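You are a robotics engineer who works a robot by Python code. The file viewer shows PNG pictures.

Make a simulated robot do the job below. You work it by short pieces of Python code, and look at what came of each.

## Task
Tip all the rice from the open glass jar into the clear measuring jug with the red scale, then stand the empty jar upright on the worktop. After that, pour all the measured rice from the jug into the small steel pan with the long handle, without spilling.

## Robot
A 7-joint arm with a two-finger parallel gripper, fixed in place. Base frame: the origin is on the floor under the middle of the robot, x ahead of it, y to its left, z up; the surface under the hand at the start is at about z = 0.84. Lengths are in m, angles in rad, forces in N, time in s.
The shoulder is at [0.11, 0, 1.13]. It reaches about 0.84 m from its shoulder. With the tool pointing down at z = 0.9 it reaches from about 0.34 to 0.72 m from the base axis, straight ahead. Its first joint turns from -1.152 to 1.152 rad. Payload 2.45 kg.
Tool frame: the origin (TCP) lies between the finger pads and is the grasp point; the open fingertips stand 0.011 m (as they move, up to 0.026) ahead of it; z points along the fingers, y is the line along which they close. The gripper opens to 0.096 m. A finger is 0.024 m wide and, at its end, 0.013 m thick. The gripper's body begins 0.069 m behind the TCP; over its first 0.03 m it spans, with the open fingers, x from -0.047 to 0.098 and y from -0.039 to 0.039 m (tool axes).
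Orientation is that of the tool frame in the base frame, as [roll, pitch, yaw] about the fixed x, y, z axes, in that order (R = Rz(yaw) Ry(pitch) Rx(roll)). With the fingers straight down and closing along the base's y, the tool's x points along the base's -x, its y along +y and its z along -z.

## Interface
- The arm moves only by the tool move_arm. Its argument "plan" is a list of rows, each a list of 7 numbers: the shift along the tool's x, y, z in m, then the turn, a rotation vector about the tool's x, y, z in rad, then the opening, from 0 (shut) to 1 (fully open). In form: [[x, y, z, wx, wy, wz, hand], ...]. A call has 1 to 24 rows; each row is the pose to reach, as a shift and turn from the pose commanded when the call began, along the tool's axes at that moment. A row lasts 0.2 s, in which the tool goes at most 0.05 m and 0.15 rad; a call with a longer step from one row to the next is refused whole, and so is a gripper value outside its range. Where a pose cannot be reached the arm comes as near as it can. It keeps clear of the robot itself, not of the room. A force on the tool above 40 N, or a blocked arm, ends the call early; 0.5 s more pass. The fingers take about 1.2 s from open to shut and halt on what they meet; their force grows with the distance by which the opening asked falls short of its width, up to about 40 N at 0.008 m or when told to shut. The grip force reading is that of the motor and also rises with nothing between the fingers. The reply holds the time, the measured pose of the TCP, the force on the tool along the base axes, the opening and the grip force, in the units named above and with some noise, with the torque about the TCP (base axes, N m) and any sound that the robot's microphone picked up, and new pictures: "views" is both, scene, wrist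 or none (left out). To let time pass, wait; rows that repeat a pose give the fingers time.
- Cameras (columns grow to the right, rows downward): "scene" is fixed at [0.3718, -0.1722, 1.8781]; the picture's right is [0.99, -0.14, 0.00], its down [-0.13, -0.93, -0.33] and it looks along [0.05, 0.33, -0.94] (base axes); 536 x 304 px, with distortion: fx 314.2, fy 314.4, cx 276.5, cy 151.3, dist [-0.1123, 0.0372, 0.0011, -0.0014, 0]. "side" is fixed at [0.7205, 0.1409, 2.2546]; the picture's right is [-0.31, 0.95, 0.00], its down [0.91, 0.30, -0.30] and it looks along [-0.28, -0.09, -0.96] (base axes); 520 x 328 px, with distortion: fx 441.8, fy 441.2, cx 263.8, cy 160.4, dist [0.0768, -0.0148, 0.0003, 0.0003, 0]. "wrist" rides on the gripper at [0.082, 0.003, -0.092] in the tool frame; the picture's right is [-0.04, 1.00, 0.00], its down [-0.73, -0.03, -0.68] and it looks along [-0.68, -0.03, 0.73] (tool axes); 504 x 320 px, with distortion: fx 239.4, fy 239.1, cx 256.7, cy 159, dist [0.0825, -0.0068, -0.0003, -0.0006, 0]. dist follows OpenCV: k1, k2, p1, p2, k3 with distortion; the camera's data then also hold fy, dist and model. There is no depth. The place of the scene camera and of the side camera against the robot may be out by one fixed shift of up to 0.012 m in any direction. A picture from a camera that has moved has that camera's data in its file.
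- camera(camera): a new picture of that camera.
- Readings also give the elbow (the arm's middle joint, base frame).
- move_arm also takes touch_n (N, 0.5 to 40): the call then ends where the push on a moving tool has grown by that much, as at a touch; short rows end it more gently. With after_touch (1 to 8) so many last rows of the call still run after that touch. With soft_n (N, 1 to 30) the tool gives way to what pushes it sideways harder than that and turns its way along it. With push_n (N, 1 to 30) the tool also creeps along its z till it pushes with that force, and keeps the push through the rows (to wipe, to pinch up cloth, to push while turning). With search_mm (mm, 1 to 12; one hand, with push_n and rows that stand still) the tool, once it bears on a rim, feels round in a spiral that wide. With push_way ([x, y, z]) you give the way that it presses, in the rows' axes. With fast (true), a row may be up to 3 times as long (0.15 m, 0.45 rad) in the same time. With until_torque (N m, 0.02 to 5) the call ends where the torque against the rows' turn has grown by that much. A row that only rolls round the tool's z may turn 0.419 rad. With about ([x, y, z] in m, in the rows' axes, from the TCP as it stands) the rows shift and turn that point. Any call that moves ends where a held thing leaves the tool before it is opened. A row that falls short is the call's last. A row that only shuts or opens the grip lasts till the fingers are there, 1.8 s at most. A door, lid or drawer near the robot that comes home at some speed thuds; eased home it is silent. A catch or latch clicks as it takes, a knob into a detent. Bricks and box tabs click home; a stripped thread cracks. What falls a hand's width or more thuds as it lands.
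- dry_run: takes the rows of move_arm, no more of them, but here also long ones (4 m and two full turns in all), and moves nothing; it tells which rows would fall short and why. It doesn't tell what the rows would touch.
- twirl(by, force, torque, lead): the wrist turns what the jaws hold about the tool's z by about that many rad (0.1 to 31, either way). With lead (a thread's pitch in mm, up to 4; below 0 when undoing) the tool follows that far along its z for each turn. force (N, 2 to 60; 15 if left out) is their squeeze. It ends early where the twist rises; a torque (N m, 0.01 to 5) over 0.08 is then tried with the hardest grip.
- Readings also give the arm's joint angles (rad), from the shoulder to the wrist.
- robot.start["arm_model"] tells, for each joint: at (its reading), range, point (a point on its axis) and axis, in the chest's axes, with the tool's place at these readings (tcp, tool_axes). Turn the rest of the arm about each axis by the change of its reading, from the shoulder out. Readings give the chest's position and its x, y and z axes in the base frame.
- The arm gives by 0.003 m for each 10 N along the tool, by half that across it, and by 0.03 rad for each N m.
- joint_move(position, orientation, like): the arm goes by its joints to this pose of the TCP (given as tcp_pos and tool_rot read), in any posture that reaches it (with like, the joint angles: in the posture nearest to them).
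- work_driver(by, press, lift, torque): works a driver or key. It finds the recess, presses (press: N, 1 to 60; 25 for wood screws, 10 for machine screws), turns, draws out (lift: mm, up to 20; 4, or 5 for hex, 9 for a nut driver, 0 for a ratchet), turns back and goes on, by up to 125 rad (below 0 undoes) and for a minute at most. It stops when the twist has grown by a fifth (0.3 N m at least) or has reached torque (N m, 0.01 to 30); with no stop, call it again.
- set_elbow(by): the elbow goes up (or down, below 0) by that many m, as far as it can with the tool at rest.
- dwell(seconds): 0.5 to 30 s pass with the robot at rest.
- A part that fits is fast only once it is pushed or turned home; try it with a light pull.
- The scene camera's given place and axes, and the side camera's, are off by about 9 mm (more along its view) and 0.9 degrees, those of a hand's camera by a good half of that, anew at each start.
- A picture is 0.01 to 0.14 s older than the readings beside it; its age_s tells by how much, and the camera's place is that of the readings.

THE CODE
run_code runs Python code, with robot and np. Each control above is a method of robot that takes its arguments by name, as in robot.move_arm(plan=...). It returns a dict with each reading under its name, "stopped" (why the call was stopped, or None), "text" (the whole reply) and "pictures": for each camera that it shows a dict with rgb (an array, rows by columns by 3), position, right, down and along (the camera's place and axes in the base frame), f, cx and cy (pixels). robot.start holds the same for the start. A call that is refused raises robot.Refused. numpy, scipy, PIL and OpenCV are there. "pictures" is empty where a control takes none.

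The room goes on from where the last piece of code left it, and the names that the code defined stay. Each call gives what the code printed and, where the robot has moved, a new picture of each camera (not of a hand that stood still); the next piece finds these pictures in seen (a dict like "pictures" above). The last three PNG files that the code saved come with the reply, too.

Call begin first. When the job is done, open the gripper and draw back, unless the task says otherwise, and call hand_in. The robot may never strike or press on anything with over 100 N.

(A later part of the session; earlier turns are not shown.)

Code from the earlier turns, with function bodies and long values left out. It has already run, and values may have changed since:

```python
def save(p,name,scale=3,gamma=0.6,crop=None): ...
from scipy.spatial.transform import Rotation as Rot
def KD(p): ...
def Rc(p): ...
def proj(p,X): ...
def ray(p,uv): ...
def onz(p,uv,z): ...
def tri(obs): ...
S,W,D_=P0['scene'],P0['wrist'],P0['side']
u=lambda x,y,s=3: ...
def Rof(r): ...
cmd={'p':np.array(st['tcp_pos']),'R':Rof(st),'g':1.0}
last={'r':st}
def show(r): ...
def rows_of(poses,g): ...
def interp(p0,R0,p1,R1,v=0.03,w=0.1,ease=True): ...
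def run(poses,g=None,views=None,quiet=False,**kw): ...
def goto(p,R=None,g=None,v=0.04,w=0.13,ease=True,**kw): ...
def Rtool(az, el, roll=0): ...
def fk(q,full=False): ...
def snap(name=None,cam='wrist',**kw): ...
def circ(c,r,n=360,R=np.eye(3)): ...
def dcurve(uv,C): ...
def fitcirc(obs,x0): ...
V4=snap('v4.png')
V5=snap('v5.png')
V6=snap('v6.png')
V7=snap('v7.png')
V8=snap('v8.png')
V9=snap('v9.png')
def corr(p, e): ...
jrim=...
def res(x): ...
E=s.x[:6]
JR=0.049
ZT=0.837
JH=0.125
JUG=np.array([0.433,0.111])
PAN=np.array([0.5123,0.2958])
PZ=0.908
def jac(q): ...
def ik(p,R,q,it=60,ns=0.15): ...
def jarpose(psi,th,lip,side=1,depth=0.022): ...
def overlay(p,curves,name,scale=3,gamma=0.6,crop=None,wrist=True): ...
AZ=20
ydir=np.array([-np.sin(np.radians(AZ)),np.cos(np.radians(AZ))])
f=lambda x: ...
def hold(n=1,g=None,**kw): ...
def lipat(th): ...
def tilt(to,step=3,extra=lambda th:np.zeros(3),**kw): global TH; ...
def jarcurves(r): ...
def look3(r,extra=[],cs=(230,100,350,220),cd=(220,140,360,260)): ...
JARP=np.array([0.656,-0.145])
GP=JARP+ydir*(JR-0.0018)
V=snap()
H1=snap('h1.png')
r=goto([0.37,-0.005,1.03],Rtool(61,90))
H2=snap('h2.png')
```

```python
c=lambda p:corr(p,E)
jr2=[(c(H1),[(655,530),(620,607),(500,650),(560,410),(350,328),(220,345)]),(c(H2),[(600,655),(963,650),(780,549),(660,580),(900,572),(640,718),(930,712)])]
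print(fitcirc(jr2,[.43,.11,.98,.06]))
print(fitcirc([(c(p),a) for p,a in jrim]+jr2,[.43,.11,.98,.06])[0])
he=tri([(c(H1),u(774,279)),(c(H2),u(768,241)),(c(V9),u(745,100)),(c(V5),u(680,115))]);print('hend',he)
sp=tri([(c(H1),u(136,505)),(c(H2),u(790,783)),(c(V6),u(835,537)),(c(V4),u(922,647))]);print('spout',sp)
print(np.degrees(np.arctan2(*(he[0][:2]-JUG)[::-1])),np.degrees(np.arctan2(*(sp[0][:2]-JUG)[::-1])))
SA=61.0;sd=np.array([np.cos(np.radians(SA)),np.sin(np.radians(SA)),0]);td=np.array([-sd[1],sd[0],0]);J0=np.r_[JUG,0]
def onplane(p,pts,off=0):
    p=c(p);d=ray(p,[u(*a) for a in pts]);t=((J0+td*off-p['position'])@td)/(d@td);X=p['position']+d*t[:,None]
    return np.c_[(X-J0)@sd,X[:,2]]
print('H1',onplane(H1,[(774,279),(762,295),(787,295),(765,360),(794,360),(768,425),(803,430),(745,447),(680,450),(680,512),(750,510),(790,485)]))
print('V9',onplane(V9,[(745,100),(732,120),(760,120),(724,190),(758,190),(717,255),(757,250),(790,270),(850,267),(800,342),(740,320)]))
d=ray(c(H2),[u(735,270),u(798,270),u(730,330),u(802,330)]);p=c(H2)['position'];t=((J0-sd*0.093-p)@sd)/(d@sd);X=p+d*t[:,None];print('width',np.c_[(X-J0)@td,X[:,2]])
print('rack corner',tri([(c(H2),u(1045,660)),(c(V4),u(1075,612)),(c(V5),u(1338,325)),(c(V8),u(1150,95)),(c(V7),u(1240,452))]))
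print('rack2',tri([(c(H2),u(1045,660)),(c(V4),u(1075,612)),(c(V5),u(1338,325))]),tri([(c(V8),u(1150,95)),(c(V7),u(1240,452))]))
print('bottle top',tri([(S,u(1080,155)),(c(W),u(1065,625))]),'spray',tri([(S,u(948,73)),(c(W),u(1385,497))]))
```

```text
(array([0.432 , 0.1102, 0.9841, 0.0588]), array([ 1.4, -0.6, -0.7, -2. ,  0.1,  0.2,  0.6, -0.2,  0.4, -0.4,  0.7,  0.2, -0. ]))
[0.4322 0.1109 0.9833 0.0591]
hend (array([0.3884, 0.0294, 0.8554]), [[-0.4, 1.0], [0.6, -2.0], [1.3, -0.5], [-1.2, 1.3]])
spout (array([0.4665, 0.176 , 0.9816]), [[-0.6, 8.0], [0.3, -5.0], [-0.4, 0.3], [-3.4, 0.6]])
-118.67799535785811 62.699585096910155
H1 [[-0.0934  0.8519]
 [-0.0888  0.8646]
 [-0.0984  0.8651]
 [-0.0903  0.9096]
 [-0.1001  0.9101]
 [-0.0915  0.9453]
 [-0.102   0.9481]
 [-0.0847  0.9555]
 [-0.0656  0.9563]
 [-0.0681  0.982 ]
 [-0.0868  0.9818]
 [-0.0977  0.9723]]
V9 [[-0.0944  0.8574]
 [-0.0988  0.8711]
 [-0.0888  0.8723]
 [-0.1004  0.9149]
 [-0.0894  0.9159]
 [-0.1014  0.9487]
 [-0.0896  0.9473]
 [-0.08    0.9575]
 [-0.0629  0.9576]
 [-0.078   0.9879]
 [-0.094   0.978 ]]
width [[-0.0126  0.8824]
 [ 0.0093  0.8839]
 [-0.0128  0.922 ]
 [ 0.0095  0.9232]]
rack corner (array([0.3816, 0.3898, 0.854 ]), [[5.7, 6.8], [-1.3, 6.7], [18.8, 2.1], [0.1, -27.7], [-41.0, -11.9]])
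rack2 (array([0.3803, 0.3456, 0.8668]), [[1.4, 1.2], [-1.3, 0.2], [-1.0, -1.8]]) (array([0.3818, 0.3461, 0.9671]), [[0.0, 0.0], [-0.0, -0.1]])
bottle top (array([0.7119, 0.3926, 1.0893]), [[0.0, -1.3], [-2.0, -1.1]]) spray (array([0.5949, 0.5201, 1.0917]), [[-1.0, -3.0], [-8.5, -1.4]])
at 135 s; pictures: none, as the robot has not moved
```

```python
JUG=np.array([0.4325,0.111]);SA=61.5
# jug frame: origin base centre, x to the spout, z up
def Rz(a): return Rot.from_euler('z',a,degrees=True).as_matrix()
def Ry(a): return Rot.from_euler('y',a,degrees=True).as_matrix()
LIP=np.array([0.073,0,0.145])
def jugframe(dd,th,lip):
    R=Rz(dd)@Ry(th);return lip-R@LIP,R
def grasp(kind,el,roll=0,zg=0.075):
    az={'R':90,'L':-90,'B':0}[kind]
    return np.array([-0.095,0,zg]),Rtool(az,el,roll)
def toolof(F,G): return F[0]+F[1]@G[0],F[1]@G[1]
F0j=(np.r_[JUG,ZT],Rz(SA))
rs=np.random.RandomState(0)
def ikm(p,R,n=6):
    best=None
    for k in range(n):
        q=rs.uniform([-1,0,-1.5,1,-2,0,-2],[1,1.6,1.5,2.4,2,1.8,2]);a=ik(p,R,q,60)
        sc=a[2]-100*a[1]*(a[1]>1e-3)
        if best is None or sc>best[0]: best=(sc,a)
    return best[1]
for kind in 'RL':
  for el in(10,25,40):
    for roll in(0,180):
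        q,e,m=ikm(*toolof(F0j,grasp(kind,el,roll)));print('pick',kind,el,roll,'%.4f %.2f'%(e,m),q.round(2),fk(q,True)[2][[3,5]].round(2).tolist())
for kind,ds in(('R',(15,30,45)),('L',(80,100))):
  for dd in ds:
    for el in(10,25,40):
      for roll in(0,180):
        dv=Rz(dd)[:,0];out=[];q=None
        for th in(0,45,80,100,125):
            lip=np.r_[PAN,PZ+0.02+0.16*max(0,1-th/90)]-dv*0.02
            T=toolof(jugframe(dd,th,lip),grasp(kind,el,roll))
            q,e,m=ikm(*T,n=3) if q is None else ik(*T,q,40)
            out.append('%.2f%s'%(m,'!' if e>2e-3 else ''))
        print(kind,dd,el,roll,out,q.round(2),fk(q,True)[2][[3,5]].round(2).tolist())
```

```text
pick R 10 0 0.0000 0.25 [ 0.55  1.37  0.6   1.44 -0.03  1.76 -2.56] [[0.39, -0.15, 1.17], [0.57, -0.07, 0.95]]
pick R 10 180 0.0000 0.24 [0.39 1.29 0.35 1.44 0.14 1.77 0.39] [[0.41, -0.11, 1.19], [0.57, -0.07, 0.95]]
pick R 25 0 0.0000 0.48 [ 0.59  1.22  0.65  1.6  -0.12  1.52 -2.53] [[0.38, -0.16, 1.22], [0.56, -0.07, 1.0]]
pick R 25 180 0.0000 0.49 [ 0.5   1.16  0.5   1.6  -0.01  1.51  0.5 ] [[0.39, -0.13, 1.24], [0.56, -0.07, 1.0]]
pick R 40 0 0.0000 0.37 [-0.3   1.01 -0.56  1.78 -2.5  -1.47 -0.18] [[0.39, 0.07, 1.28], [0.53, -0.05, 1.05]]
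pick R 40 180 0.0000 0.75 [0.37 0.94 0.33 1.78 0.07 1.26 0.39] [[0.37, -0.09, 1.3], [0.53, -0.05, 1.05]]
pick L 10 0 0.0000 0.03 [-0.79  1.27  0.13  2.53  1.34 -1.67  0.61] [[0.33, 0.23, 1.2], [0.2, 0.13, 0.95]]
pick L 10 180 0.0000 0.03 [-0.84  1.26  0.09  2.53 -1.79  1.63  0.62] [[0.32, 0.24, 1.2], [0.2, 0.13, 0.95]]
pick L 25 0 0.0582 0.00 [-0.56  1.06  0.25  2.57  1.15 -1.56  0.43] [[0.36, 0.16, 1.27], [0.23, 0.14, 0.99]]
pick L 25 180 0.0588 0.00 [-0.59  1.05  0.23  2.57 -1.99  1.53  0.45] [[0.35, 0.17, 1.27], [0.23, 0.14, 0.99]]
pick L 40 0 0.1054 0.00 [-0.13  0.87  0.53  2.57  1.01 -1.4   0.11] [[0.37, 0.05, 1.32], [0.28, 0.13, 1.05]]
pick L 40 180 0.0918 0.00 [ 0.31  1.23  0.93  2.57  0.94 -1.86  2.96] [[0.41, -0.07, 1.22], [0.28, 0.12, 1.04]]
R 15 10 0 ['0.21', '0.27', '0.58', '0.72', '0.61'] [ 0.21  1.15  0.71  1.36  1.    1.39 -0.06] [[0.41, -0.04, 1.24], [0.62, 0.1, 1.08]]
R 15 10 180 ['0.21', '0.27', '0.58', '0.56', '0.02'] [-0.02  1.04  0.31  1.36  1.3   1.62  2.98] [[0.4, 0.01, 1.27], [0.62, 0.1, 1.08]]
R 15 25 0 ['0.17', '0.37', '0.63', '0.59', '0.43'] [0.18 1.42 0.98 1.05 0.72 1.58 0.14] [[0.43, -0.04, 1.16], [0.65, 0.13, 1.05]]
R 15 25 180 ['0.17', '0.41', '0.41', '0.36', '0.00!'] [-0.09  1.22  0.3   1.05  1.29  1.88  3.  ] [[0.42, 0.04, 1.21], [0.65, 0.13, 1.05]]
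R 15 40 0 ['0.17', '0.55', '0.32', '0.25', '0.10'] [-0.01  1.63  1.16  0.62  0.61  1.91  0.32] [[0.43, 0.03, 1.1], [0.68, 0.17, 1.03]]
R 15 40 180 ['0.17', '0.55', '0.33', '0.18', '0.00!'] [-0.16  1.48  0.47  0.61  1.23  2.01  3.  ] [[0.43, 0.06, 1.13], [0.69, 0.17, 1.03]]
R 30 10 0 ['0.37', '0.52', '0.47', '0.44', '0.37'] [0.1  1.31 0.8  1.01 0.78 1.64 0.17] [[0.43, -0.01, 1.2], [0.66, 0.14, 1.08]]
R 30 10 180 ['0.45', '0.46', '0.39', '0.36', '0.00!'] [-0.19  1.17  0.11  1.01  1.32  1.92  3.  ] [[0.41, 0.06, 1.23], [0.66, 0.14, 1.08]]
R 30 25 0 ['0.40', '0.58', '0.33', '0.25', '0.07'] [-0.04  1.59  1.15  0.55  0.53  1.94  0.41] [[0.43, 0.04, 1.11], [0.69, 0.17, 1.05]]
R 30 25 180 ['0.40', '0.44', '0.27', '0.16', '0.00!'] [-0.2   1.46  0.37  0.52  1.22  2.01  3.  ] [[0.43, 0.07, 1.14], [0.69, 0.17, 1.06]]
R 30 40 0 ['0.35', '0.59', '0.18', '0.00!', '0.05!'] [-0.17  1.72  1.39  0.33  0.45  1.96  0.53] [[0.42, 0.08, 1.08], [0.69, 0.2, 1.02]]
R 30 40 180 ['0.35', '0.39', '0.11', '0.00!', '0.00!'] [-0.2   1.6   0.82  0.33  0.86  1.99  3.  ] [[0.42, 0.08, 1.1], [0.69, 0.19, 1.04]]
R 45 10 0 ['0.42', '0.32', '0.25', '0.22', '0.01'] [-0.1   1.55  1.13  0.45  0.44  2.    0.46] [[0.43, 0.06, 1.12], [0.7, 0.18, 1.08]]
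R 45 10 180 ['0.48', '0.41', '0.27', '0.14', '0.00!'] [-0.24  1.46  0.3   0.39  1.17  2.01  3.  ] [[0.42, 0.08, 1.14], [0.7, 0.18, 1.09]]
R 45 25 0 ['0.00!', '0.00!', '0.00!', '0.00!', '0.00!'] [-0.59  1.81 -2.17  0.07 -0.23  2.01  2.68] [[0.39, 0.16, 1.07], [0.62, 0.32, 1.0]]
R 45 25 180 ['0.68', '0.30', '0.06', '0.00!', '0.00!'] [-0.21  1.55  0.78  0.33  0.75  1.97  3.  ] [[0.42, 0.09, 1.12], [0.7, 0.2, 1.07]]
R 45 40 0 ['0.00!', '0.00!', '0.00!', '0.00!', '0.00!'] [-0.55  1.83 -2.38  0.03 -0.43  2.01  2.27] [[0.39, 0.15, 1.07], [0.63, 0.31, 0.98]]
R 45 40 180 ['0.60', '0.19', '0.00!', '0.00!', '0.00!'] [-0.3   1.64  0.85  0.17  0.8   2.01  3.  ] [[0.41, 0.12, 1.09], [0.69, 0.22, 1.05]]
L 80 10 0 ['0.00', '0.03', '0.29', '0.29', '0.24'] [-0.87  0.86  0.29  1.78  1.24 -1.74 -2.74] [[0.27, 0.2, 1.32], [0.31, 0.38, 1.08]]
L 80 10 180 ['0.00', '0.03', '0.29', '0.29', '0.23'] [-0.84  0.86  0.34  1.78  1.22 -1.77  0.39] [[0.28, 0.2, 1.32], [0.31, 0.38, 1.08]]
L 80 25 0 ['0.00!', '0.00!', '0.00!', '0.00!', '0.00!'] [-1.12  0.98 -0.18  1.61 -1.61  1.66 -3.  ] [[0.24, 0.25, 1.29], [0.36, 0.39, 1.05]]
L 80 25 180 ['0.00!', '0.18', '0.31', '0.20', '0.11'] [-0.98  1.    0.15  1.53  1.37 -1.89  0.36] [[0.27, 0.24, 1.28], [0.34, 0.42, 1.05]]
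L 80 40 0 ['0.07', '0.35', '0.26', '0.12', '0.03'] [-1.09  1.17 -0.07  1.25  1.55 -1.98 -2.85] [[0.25, 0.27, 1.23], [0.37, 0.46, 1.03]]
L 80 40 180 ['0.07', '0.35', '0.26', '0.12', '0.03'] [-1.09  1.17 -0.07  1.25 -1.59  1.98 -2.85] [[0.25, 0.27, 1.23], [0.37, 0.46, 1.03]]
L 100 10 0 ['0.06', '0.04', '0.15', '0.28', '0.36'] [-0.76  0.75  0.33  2.08  0.9  -1.65 -2.58] [[0.28, 0.17, 1.35], [0.29, 0.31, 1.08]]
L 100 10 180 ['0.00!', '0.04', '0.15', '0.28', '0.34'] [-0.78  0.74  0.31  2.08 -2.23  1.64 -2.57] [[0.27, 0.17, 1.35], [0.29, 0.31, 1.08]]
L 100 25 0 ['0.08', '0.14', '0.31', '0.33', '0.19'] [-0.9   0.88  0.22  1.88  1.09 -1.81 -2.57] [[0.27, 0.21, 1.31], [0.3, 0.35, 1.05]]
L 100 25 180 ['0.03', '0.14', '0.31', '0.32', '0.20'] [-0.91  0.88  0.21  1.88 -2.04  1.81 -2.57] [[0.27, 0.21, 1.31], [0.3, 0.35, 1.05]]
L 100 40 0 ['0.19', '0.30', '0.46', '0.24', '0.09'] [-1.02  1.02  0.08  1.64  1.28 -1.92 -2.59] [[0.26, 0.25, 1.28], [0.33, 0.4, 1.03]]
L 100 40 180 ['0.19', '0.30', '0.39', '0.23', '0.08'] [-1.01  1.02  0.09  1.64  1.27 -1.93  0.55] [[0.26, 0.25, 1.28], [0.33, 0.4, 1.03]]
at 135 s; pictures: none, as the robot has not moved
```

```python
EL=27
Rg=Rtool(90,EL,0);G=(np.array([-0.0953,0,0.085])-Rg[:,2]*0.004,Rg)
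F0j=(np.r_[JUG,ZT],Rz(SA))
pg,RG=toolof(F0j,G);pre=pg-RG[:,2]*0.05
print(pg,pre)
DD=20
def lip2(th):
    dv=Rz(DD)[:,0]
    s=np.interp(th,[0,60,90,110,135],[0.025,0.025,0.022,0.02,0.012])
    h=np.interp(th,[0,30,45,60,70,80,90,135],[0.215,0.165,0.125,0.08,0.05,0.025,0.012,0.012])
    return np.r_[PAN,PZ+h]-dv*s
way=[(np.array([0.44,-0.03,1.09]),Rtool(100,90)),(np.array([0.44,-0.01,1.09]),Rtool(151.5,70)),(pre+[0,0,0.11],RG),(pre,RG),(pg,RG),(pg+[0,0,0.14],RG)]+[toolof(jugframe(DD,th,lip2(th)),G) for th in(0,20,40,60,80,90,100,110,120,130,135)]
print(robot.dry_run(plan=rows_of(way,0.3))['text'])
q=np.array(last['r']['joint angles'])
for p,R in way:
    q,e,m=ik(p,R,q,40);print(p,'%.4f %.2f'%(e,m),q.round(2),fk(q,True)[2][[3,5]].round(2).tolist(),'cam',(p+R@[0.1,0,-0.08]).round(3))
for p,R in way[:3]: r=goto(p,R,g=0.28)
print(r['elbow'])
def jugcurves(F):
    o,R=F
    bar=np.array([[x,y,z] for x in(-0.0998,-0.0908) for y in(-0.011,0.011) for z in np.linspace(0.02,0.112,12)])
    return [circ(o+R@[0,0,0.146],0.059,90,R),circ(o,0.0486,60,R),o+bar@R.T,o+R@LIP]
V=snap();overlay(V,jugcurves(F0j),'o.png')
```

```text
[0.3902 0.0255 0.9238] [0.4293 0.0043 0.9465]
would fall short: row 17 (row 17: joint 6 at its end (1 is at the shoulder); short by 0.006 m and 0.035 rad; no clear posture reaches the last pose from here; it does with the tool turned by [-0.035, 0.07, -0.244] rad about the base axes)
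[ 0.44 -0.03  1.09] 0.0000 0.54 [ 0.33  0.13  0.26  2.03 -0.04  0.99 -1.8 ] [[0.18, -0.02, 1.45], [0.44, -0.03, 1.31]] cam [ 0.457 -0.128  1.17 ]
[ 0.44 -0.01  1.09] 0.0000 0.33 [ 0.48  0.35  0.45  1.8   0.    1.33 -2.67] [[0.24, -0.05, 1.42], [0.51, -0.05, 1.29]] cam [ 0.547 -0.068  1.131]
[0.4293 0.0043 1.0565] 0.0000 0.15 [ 0.57  0.92  0.64  1.47  0.06  1.85 -2.53] [[0.35, -0.13, 1.31], [0.6, -0.09, 1.15]] cam [ 0.532 -0.051  1.004]
[0.4293 0.0043 0.9465] 0.0000 0.32 [ 0.57  1.17  0.64  1.44 -0.1   1.68 -2.54] [[0.38, -0.15, 1.23], [0.6, -0.09, 1.04]] cam [ 0.532 -0.051  0.894]
[0.3902 0.0255 0.9238] 0.0000 0.48 [ 0.6   1.17  0.66  1.63 -0.12  1.51 -2.52] [[0.37, -0.16, 1.24], [0.56, -0.07, 1.02]] cam [ 0.493 -0.03   0.871]
[0.3902 0.0255 1.0638] 0.0000 0.27 [ 0.67  0.85  0.76  1.68  0.06  1.74 -2.47] [[0.32, -0.14, 1.33], [0.56, -0.07, 1.16]] cam [ 0.493 -0.03   1.011]
[0.3319 0.2263 1.0648] 0.0000 0.22 [ 0.65  0.55  0.93  2.34  0.93  0.86 -2.45] [[0.27, -0.09, 1.4], [0.4, 0.04, 1.16]] cam [0.372 0.117 1.012]
[0.3227 0.223  1.0926] 0.0000 0.32 [ 0.48  0.45  0.75  2.25  0.88  1.13 -2.06] [[0.26, -0.06, 1.41], [0.42, 0.05, 1.18]] cam [0.346 0.107 1.043]
[0.3337 0.227  1.1099] 0.0000 0.47 [ 0.35  0.52  0.66  2.09  0.82  1.32 -1.67] [[0.28, -0.05, 1.4], [0.46, 0.07, 1.19]] cam [0.342 0.106 1.07 ]
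[0.3636 0.2379 1.1047] 0.0000 0.58 [ 0.27  0.72  0.64  1.89  0.76  1.43 -1.3 ] [[0.34, -0.05, 1.36], [0.51, 0.09, 1.15]] cam [0.361 0.113 1.078]
[0.4106 0.255  1.0886] 0.0000 0.47 [ 0.22  0.99  0.68  1.61  0.71  1.54 -0.89] [[0.39, -0.05, 1.29], [0.57, 0.11, 1.11]] cam [0.402 0.128 1.079]
[0.4382 0.265  1.0883] 0.0000 0.43 [ 0.23  1.13  0.78  1.45  0.66  1.58 -0.63] [[0.41, -0.05, 1.25], [0.6, 0.12, 1.09]] cam [0.428 0.137 1.088]
[0.4674 0.2757 1.0958] 0.0000 0.38 [ 0.22  1.27  0.89  1.27  0.62  1.63 -0.35] [[0.42, -0.05, 1.21], [0.62, 0.13, 1.08]] cam [0.458 0.148 1.105]
[0.4974 0.2866 1.0981] 0.0000 0.33 [ 0.18  1.4   0.99  1.08  0.59  1.67 -0.08] [[0.43, -0.03, 1.17], [0.65, 0.14, 1.06]] cam [0.491 0.16  1.116]
[0.5295 0.2983 1.0948] 0.0000 0.26 [0.1  1.53 1.08 0.83 0.57 1.74 0.18] [[0.43, -0.01, 1.13], [0.68, 0.15, 1.05]] cam [0.526 0.173 1.121]
[0.5605 0.3096 1.0863] 0.0000 0.14 [-0.05  1.66  1.17  0.46  0.56  1.86  0.45] [[0.43, 0.04, 1.09], [0.7, 0.15, 1.02]] cam [0.562 0.186 1.12 ]
[0.5754 0.315  1.0801] 0.0085 0.00 [-0.23  1.75  1.22  0.07  0.6   2.01  0.65] [[0.41, 0.1, 1.06], [0.7, 0.15, 1.01]] cam [0.58  0.193 1.117]
t 137.2 p [0.4409, -0.0294, 1.0913] rot [3.138, 0.003, -1.391] F [-0.5, 0.6, -0.8] T [0.01, 0.01, -0.04] gap 0.027 gf 0.0 q [0.442, 0.134, 0.38, 2.021, -0.058, 1.004, -1.782] stop None
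    ["joints allow a turn about the tool's z of: [4.887, -1.222]"]
    err [0.0009 0.0006 0.0013] [0.0023 0.0041 0.0053]
t 140.0 p [0.441, -0.0106, 1.0917] rot [3.142, 0.347, -0.495] F [0.1, 0.5, -0.1] T [-0.03, 0.03, 0.02] gap 0.027 gf 0.0 q [0.515, 0.358, 0.499, 1.798, -0.01, 1.339, -2.658] stop None
    ["joints allow a turn about the tool's z of: [5.934, -1.396]"]
    err [ 0.001  -0.0006  0.0017] [-0.0006 -0.002   0.0023]
t 142.3 p [0.4282, 0.004, 1.0561] rot [-3.137, 1.102, -0.489] F [0.4, -0.5, -0.5] T [0.01, -0.04, 0.0] gap 0.027 gf 0.0 q [0.497, 0.878, 0.508, 1.477, 0.11, 1.862, -2.616] stop None
    ["joints allow a turn about the tool's z of: [6.109, -1.222]"]
    err [-0.0011 -0.0003 -0.0004] [0.003  0.0012 0.0043]
[0.3467, -0.1128, 1.3169]
at 142 s; pictures: scene, wrist, side, o.png
```

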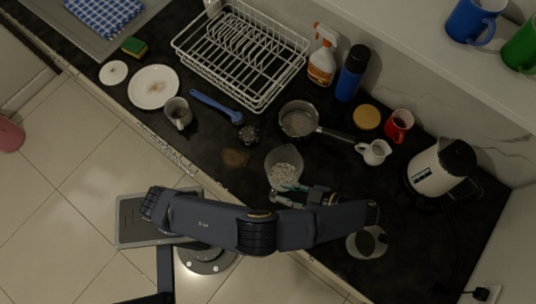

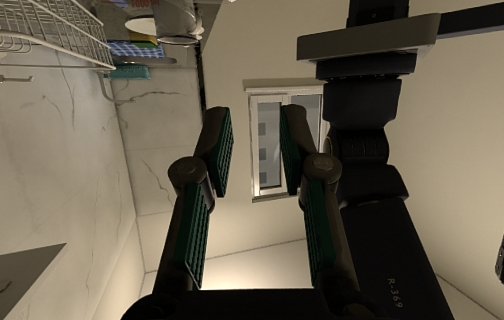

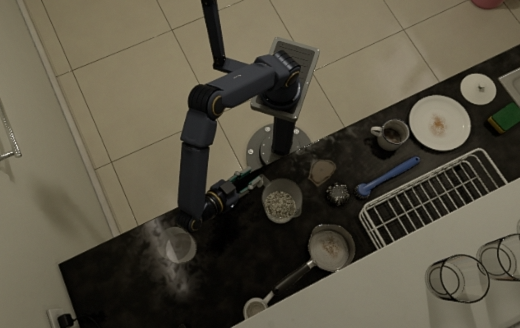

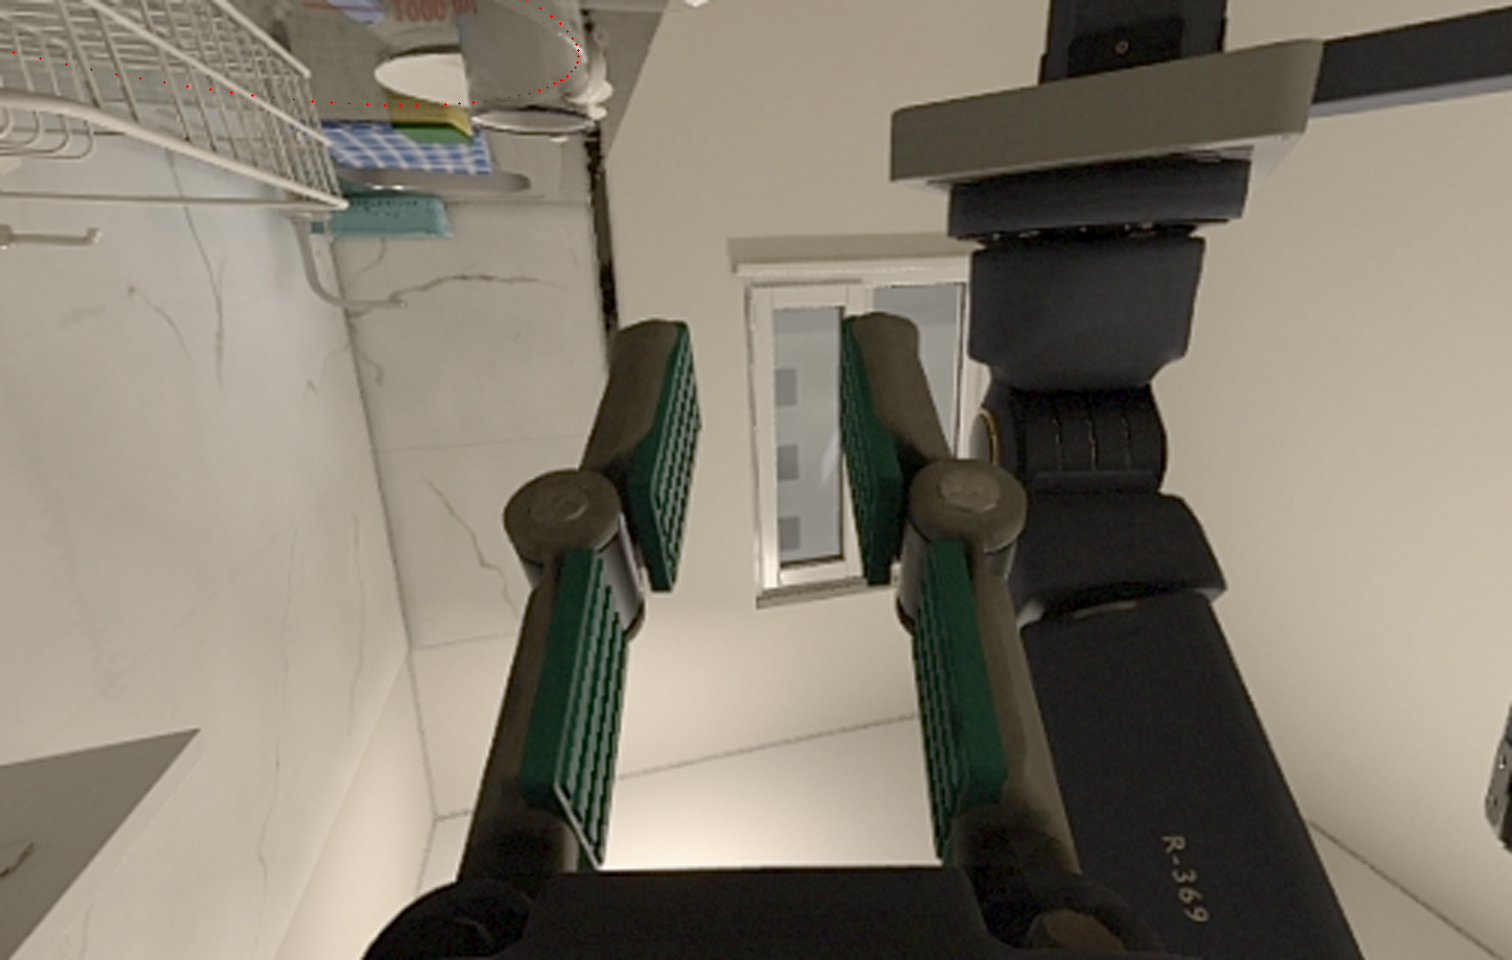

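```python
r=goto(pre,RG,v=0.01,ease=False,touch_n=4)
V=snap();overlay(V,jugcurves(F0j)+[pg],'o.png')
save(snap(cam='scene'),'s.png',scale=6,crop=(240,130,410,275));save(snap(cam='side'),'d.png',scale=6,crop=(150,150,320,275))
```

```text
t 147.1 p [0.4288, 0.0052, 0.947] rot [-3.139, 1.102, -0.489] F [1.1, 0.7, 1.2] T [0.01, -0.02, 0.03] gap 0.027 gf 0.1 q [0.468, 1.117, 0.464, 1.436, 0.014, 1.681, -2.665] stop None
    ["joints allow a turn about the tool's z of: [6.283, -1.047]"]
    err [-0.0005  0.0009  0.0005] [0.0022 0.0016 0.0061]
at 147 s; pictures: scene, wrist, side, o.png, s.png, d.png
```

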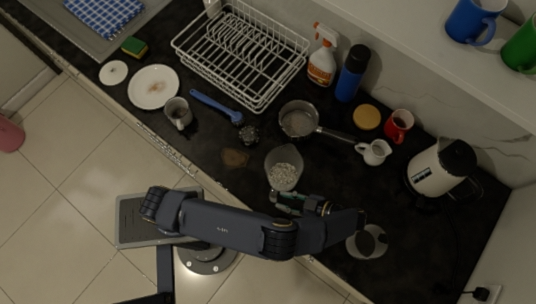

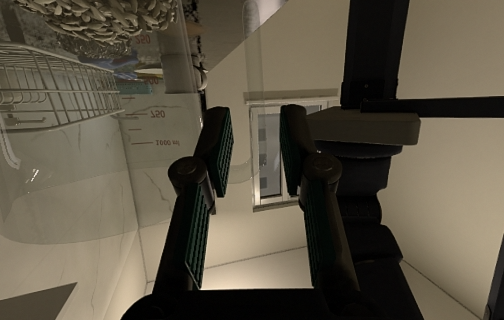

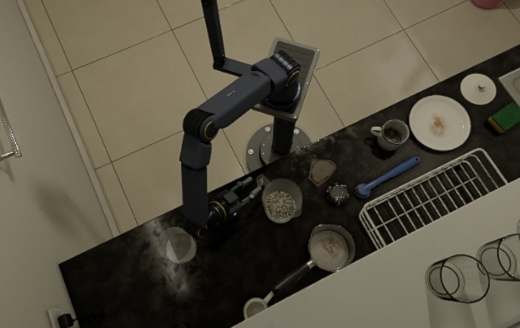

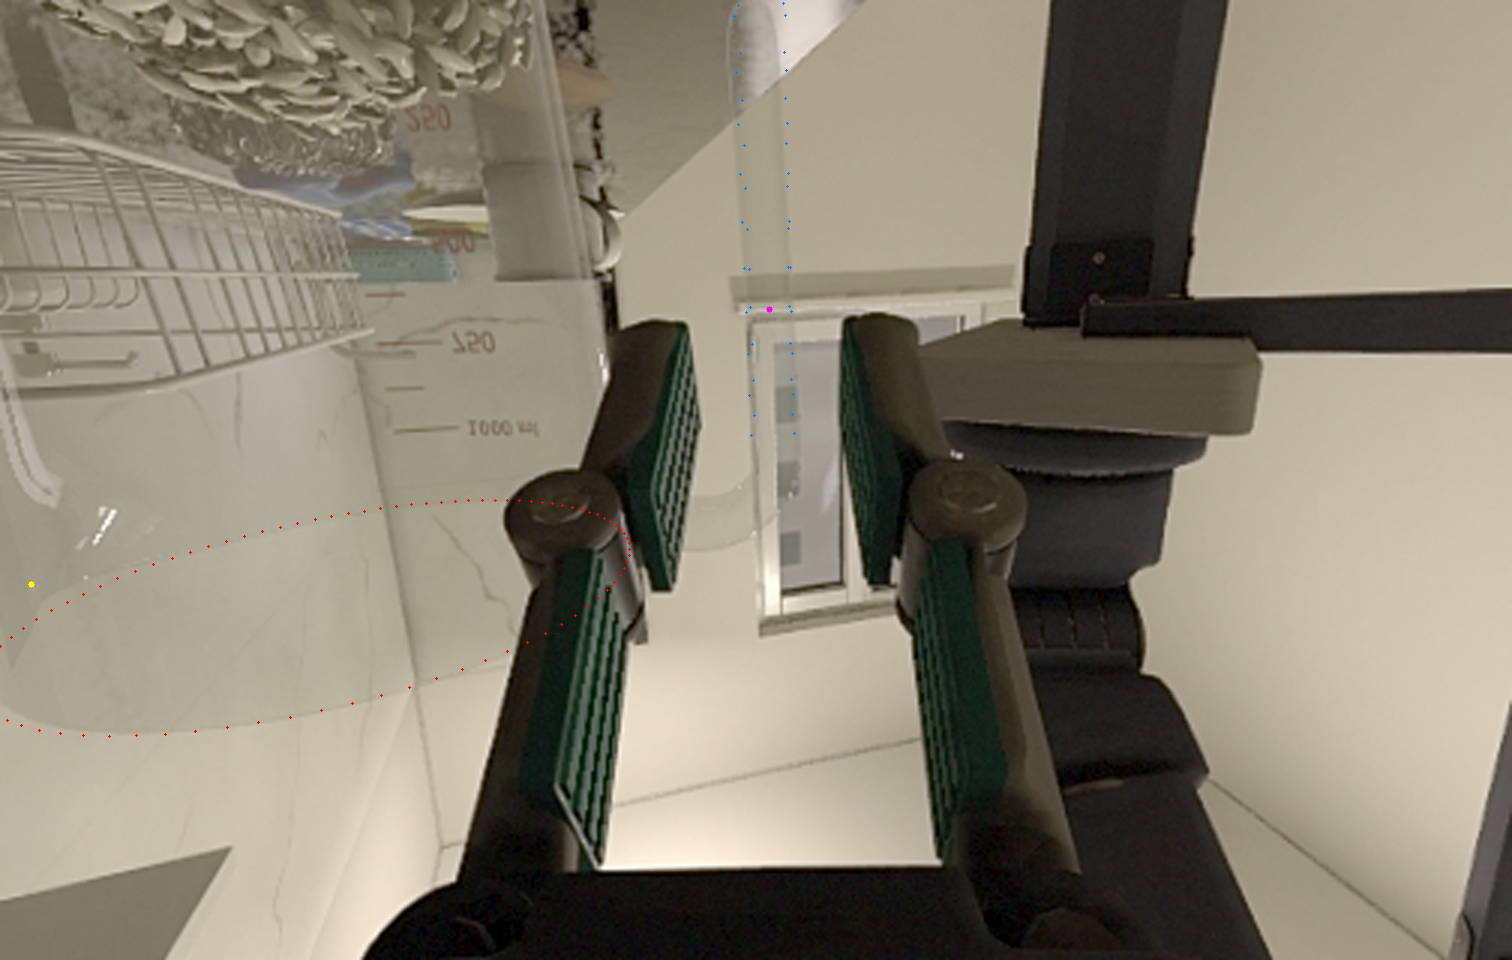

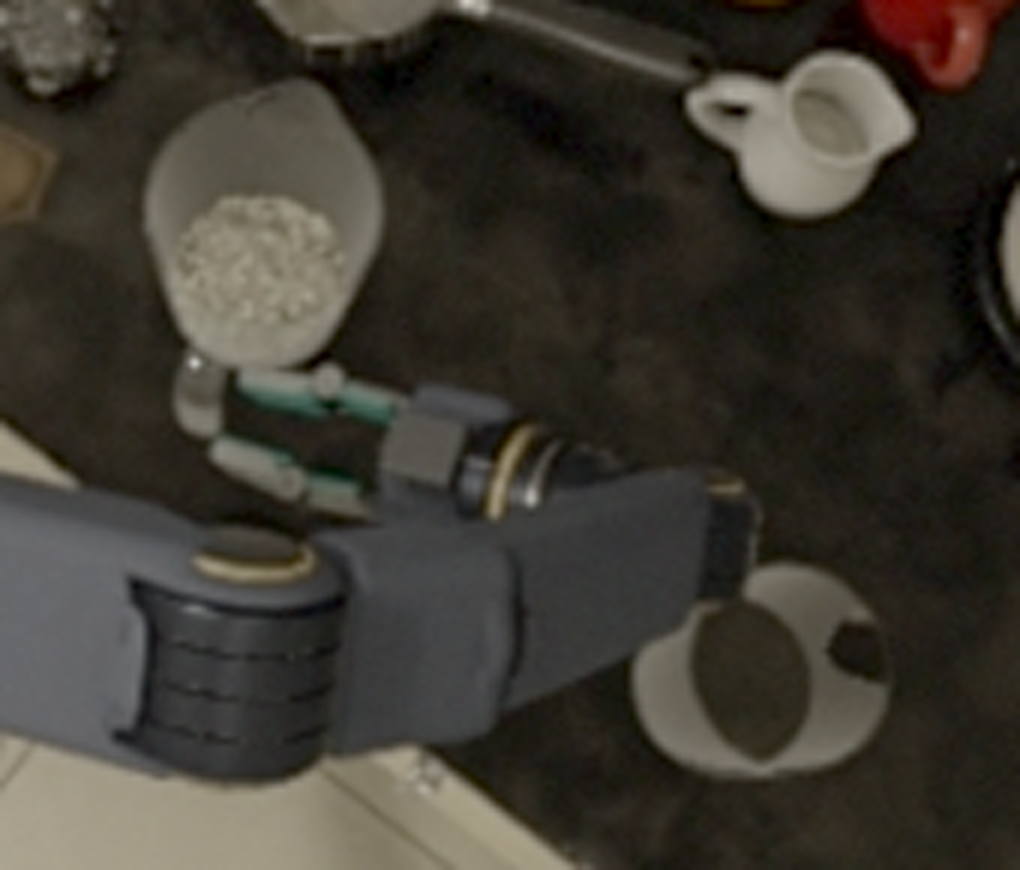

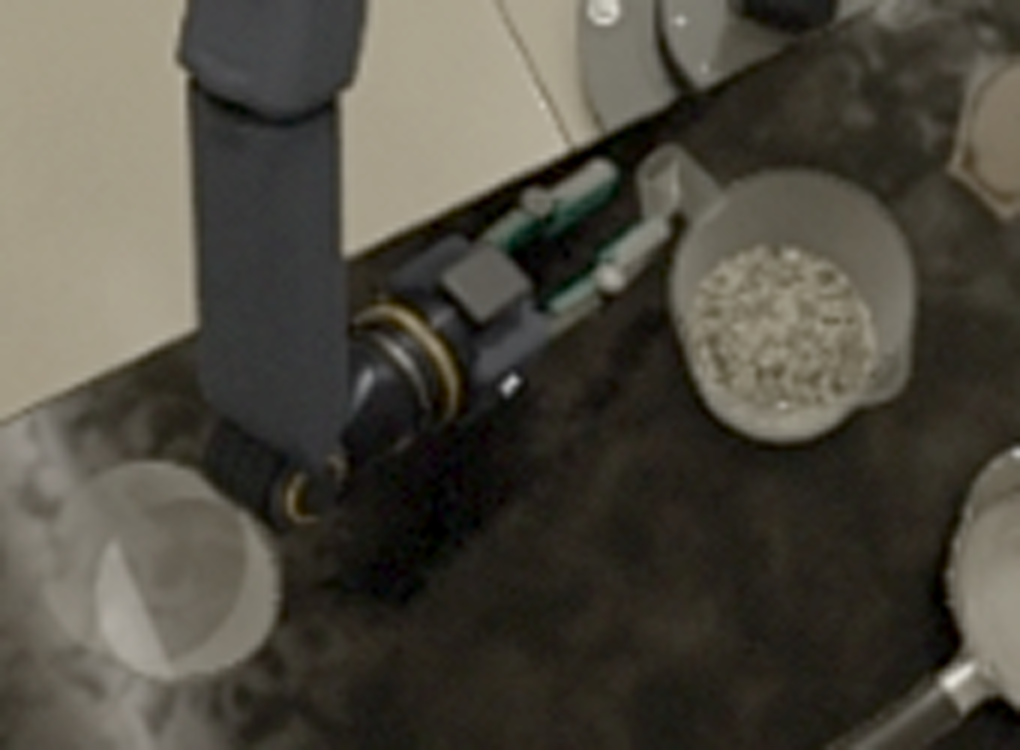

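```python
r=goto(pg,RG,v=0.005,ease=False,touch_n=2.5)
r=robot.dwell(seconds=1);show(r)
V=snap();overlay(V,jugcurves(F0j)+[pg],'o.png')
save(snap(cam='side'),'d.png',scale=8,crop=(200,150,320,240))
```

```text
t 149.7 p [0.3882, 0.0252, 0.9261] rot [-3.136, 1.103, -0.49] F [0.3, -0.7, -0.1] T [0.0, 0.01, -0.01] gap 0.027 gf 0.0 q [0.48, 1.098, 0.471, 1.628, 0.014, 1.511, -2.667] stop None
    ["joints allow a turn about the tool's z of: [6.283, -1.222]"]
    err [-0.002  -0.0003  0.0023] [0.0039 0.0018 0.0024]
t 150.7 p [0.3884, 0.0252, 0.9262] rot [-3.136, 1.103, -0.49] F [0.2, 0.0, 0.0] T [-0.01, -0.02, -0.02] gap 0.027 gf 0.1 q [0.48, 1.098, 0.471, 1.628, 0.014, 1.511, -2.667] stop None
    ['mean force: [0.02, -0.16, 0.01]']
at 151 s; pictures: scene, wrist, side, o.png, d.png
```

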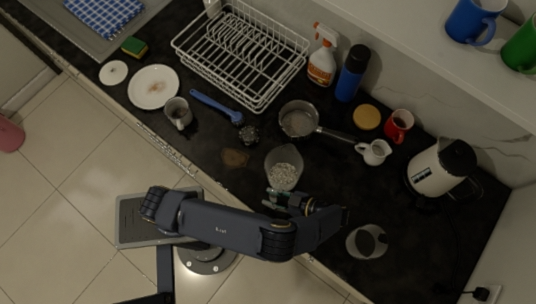

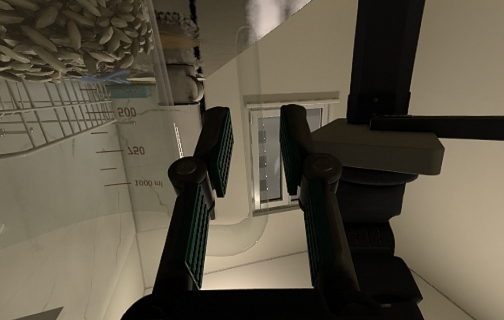

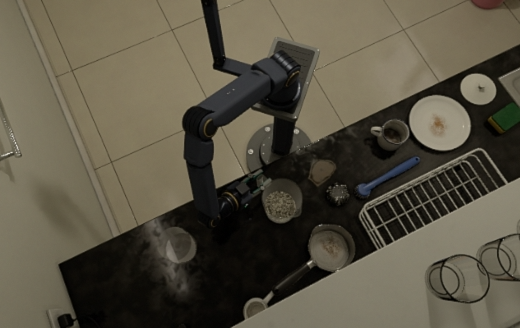

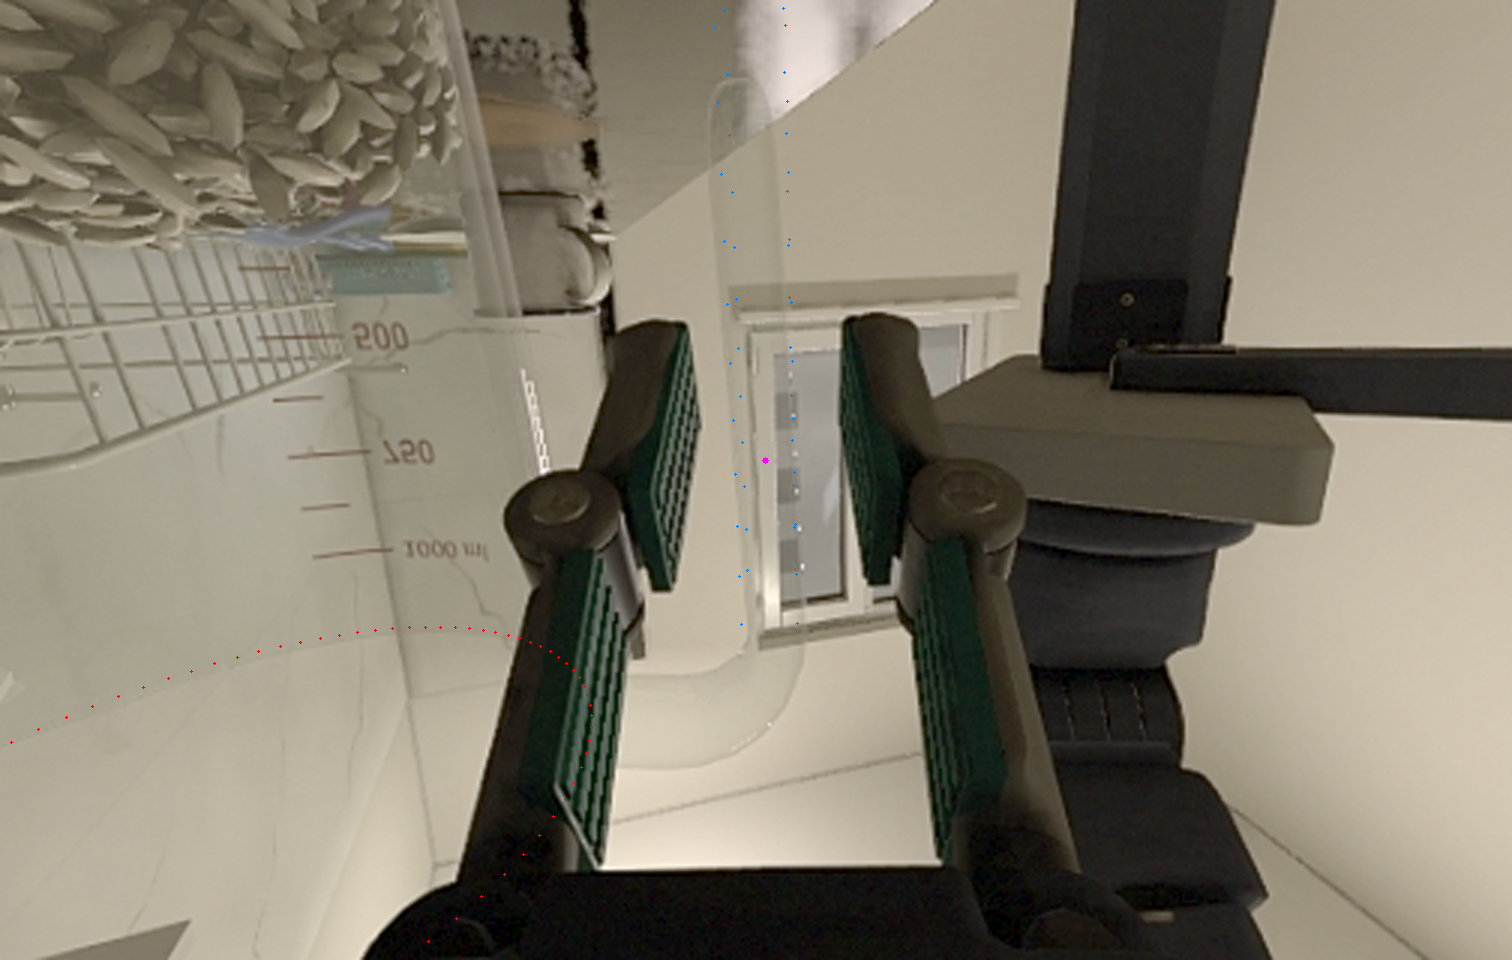

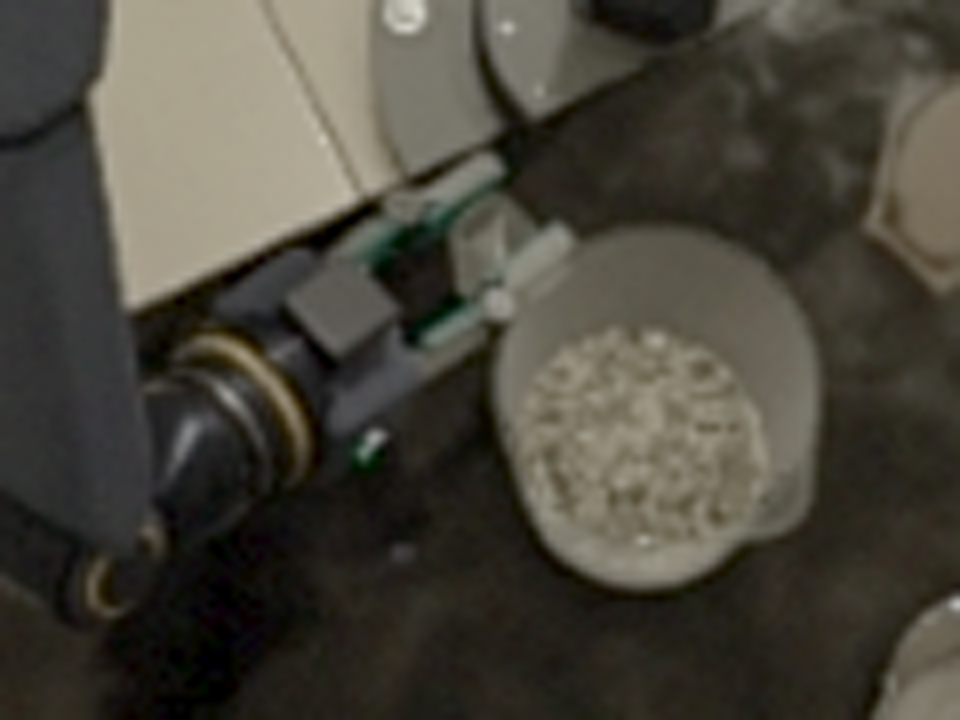

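```python
RG2=Rz(SA)@Ry(-1.8)@Rg
r=goto(pg+[0.001,0.0005,-0.001],RG2,v=0.005,w=0.02)
r=hold(2,0.16);r=hold(4,0.0)
pm,Rm=np.array(r['tcp_pos']),Rof(r)
GRASP2=(cmd['p'].copy(),cmd['R'].copy(),pm,Rm)
G=(F0j[1].T@(pm-F0j[0]),F0j[1].T@Rm)
def jugnow(r):
    p,R=np.array(r['tcp_pos']),Rof(r);Rj=R@G[1].T;return p-Rj@G[0],Rj
V=snap();overlay(V,jugcurves(jugnow(r)),'a.png')
r=goto(cmd['p']+[0,0,0.015],v=0.004)
r=robot.dwell(seconds=2);show(r)
V=snap();overlay(V,jugcurves(jugnow(r)),'b.png');VB=V
```

```text
t 151.6 p [0.3903, 0.0259, 0.925] rot [-3.068, 1.099, -0.429] F [0.3, 0.2, -0.4] T [0.01, 0.02, 0.0] gap 0.027 gf 0.1 q [0.49, 1.105, 0.482, 1.627, 0.014, 1.506, -2.69] stop None
    ["joints allow a turn about the tool's z of: [6.283, -1.222]"]
    err [-0.0009 -0.0001  0.0022] [ 0.002  -0.0005  0.0029]
t 152.8 p [0.3903, 0.0258, 0.925] rot [-3.065, 1.104, -0.425] F [-0.3, -0.3, 0.2] T [-0.01, -0.03, 0.0] gap 0.015 gf 0.1 q [0.49, 1.105, 0.482, 1.625, 0.016, 1.506, -2.691] stop None
    ['mean force: [0.08, -0.22, -0.06]', "joints allow a turn about the tool's z of: [6.283, -1.222]"]
    err [-0.0009 -0.0002  0.0022] [0.0053 0.0035 0.0042]
t 154.6 p [0.3902, 0.0258, 0.9249] rot [-3.064, 1.103, -0.42] F [-0.2, 0.4, 1.0] T [0.0, -0.03, 0.02] gap 0.0093 gf 39.9 q [0.492, 1.105, 0.482, 1.625, 0.016, 1.506, -2.691] stop None
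    ['mean force: [-0.19, 0.02, -0.13]', "joints allow a turn about the tool's z of: [6.283, -1.222]"]
    err [-0.001  -0.0002  0.0021] [0.0053 0.0024 0.0083]
t 156.1 p [0.3895, 0.0251, 0.9386] rot [-3.084, 1.102, -0.441] F [-0.6, 0.0, -3.4] T [-0.27, 0.19, -0.03] gap 0.0093 gf 39.9 q [0.482, 1.061, 0.469, 1.639, 0.038, 1.531, -2.691] stop None
    ["joints allow a turn about the tool's z of: [6.283, -1.222]"]
    err [-0.0017 -0.0009  0.0008] [-0.0033  0.0053  0.0051]
t 158.1 p [0.389, 0.0251, 0.9383] rot [-3.062, 1.1, -0.42] F [-0.3, 0.6, -3.3] T [-0.24, 0.16, 0.02] gap 0.0093 gf 40.1 q [0.487, 1.061, 0.473, 1.644, 0.038, 1.525, -2.7] stop None
    ['mean force: [-0.05, -0.11, -3.25]']
at 158 s; pictures: scene, wrist, side, a.png, b.png
```

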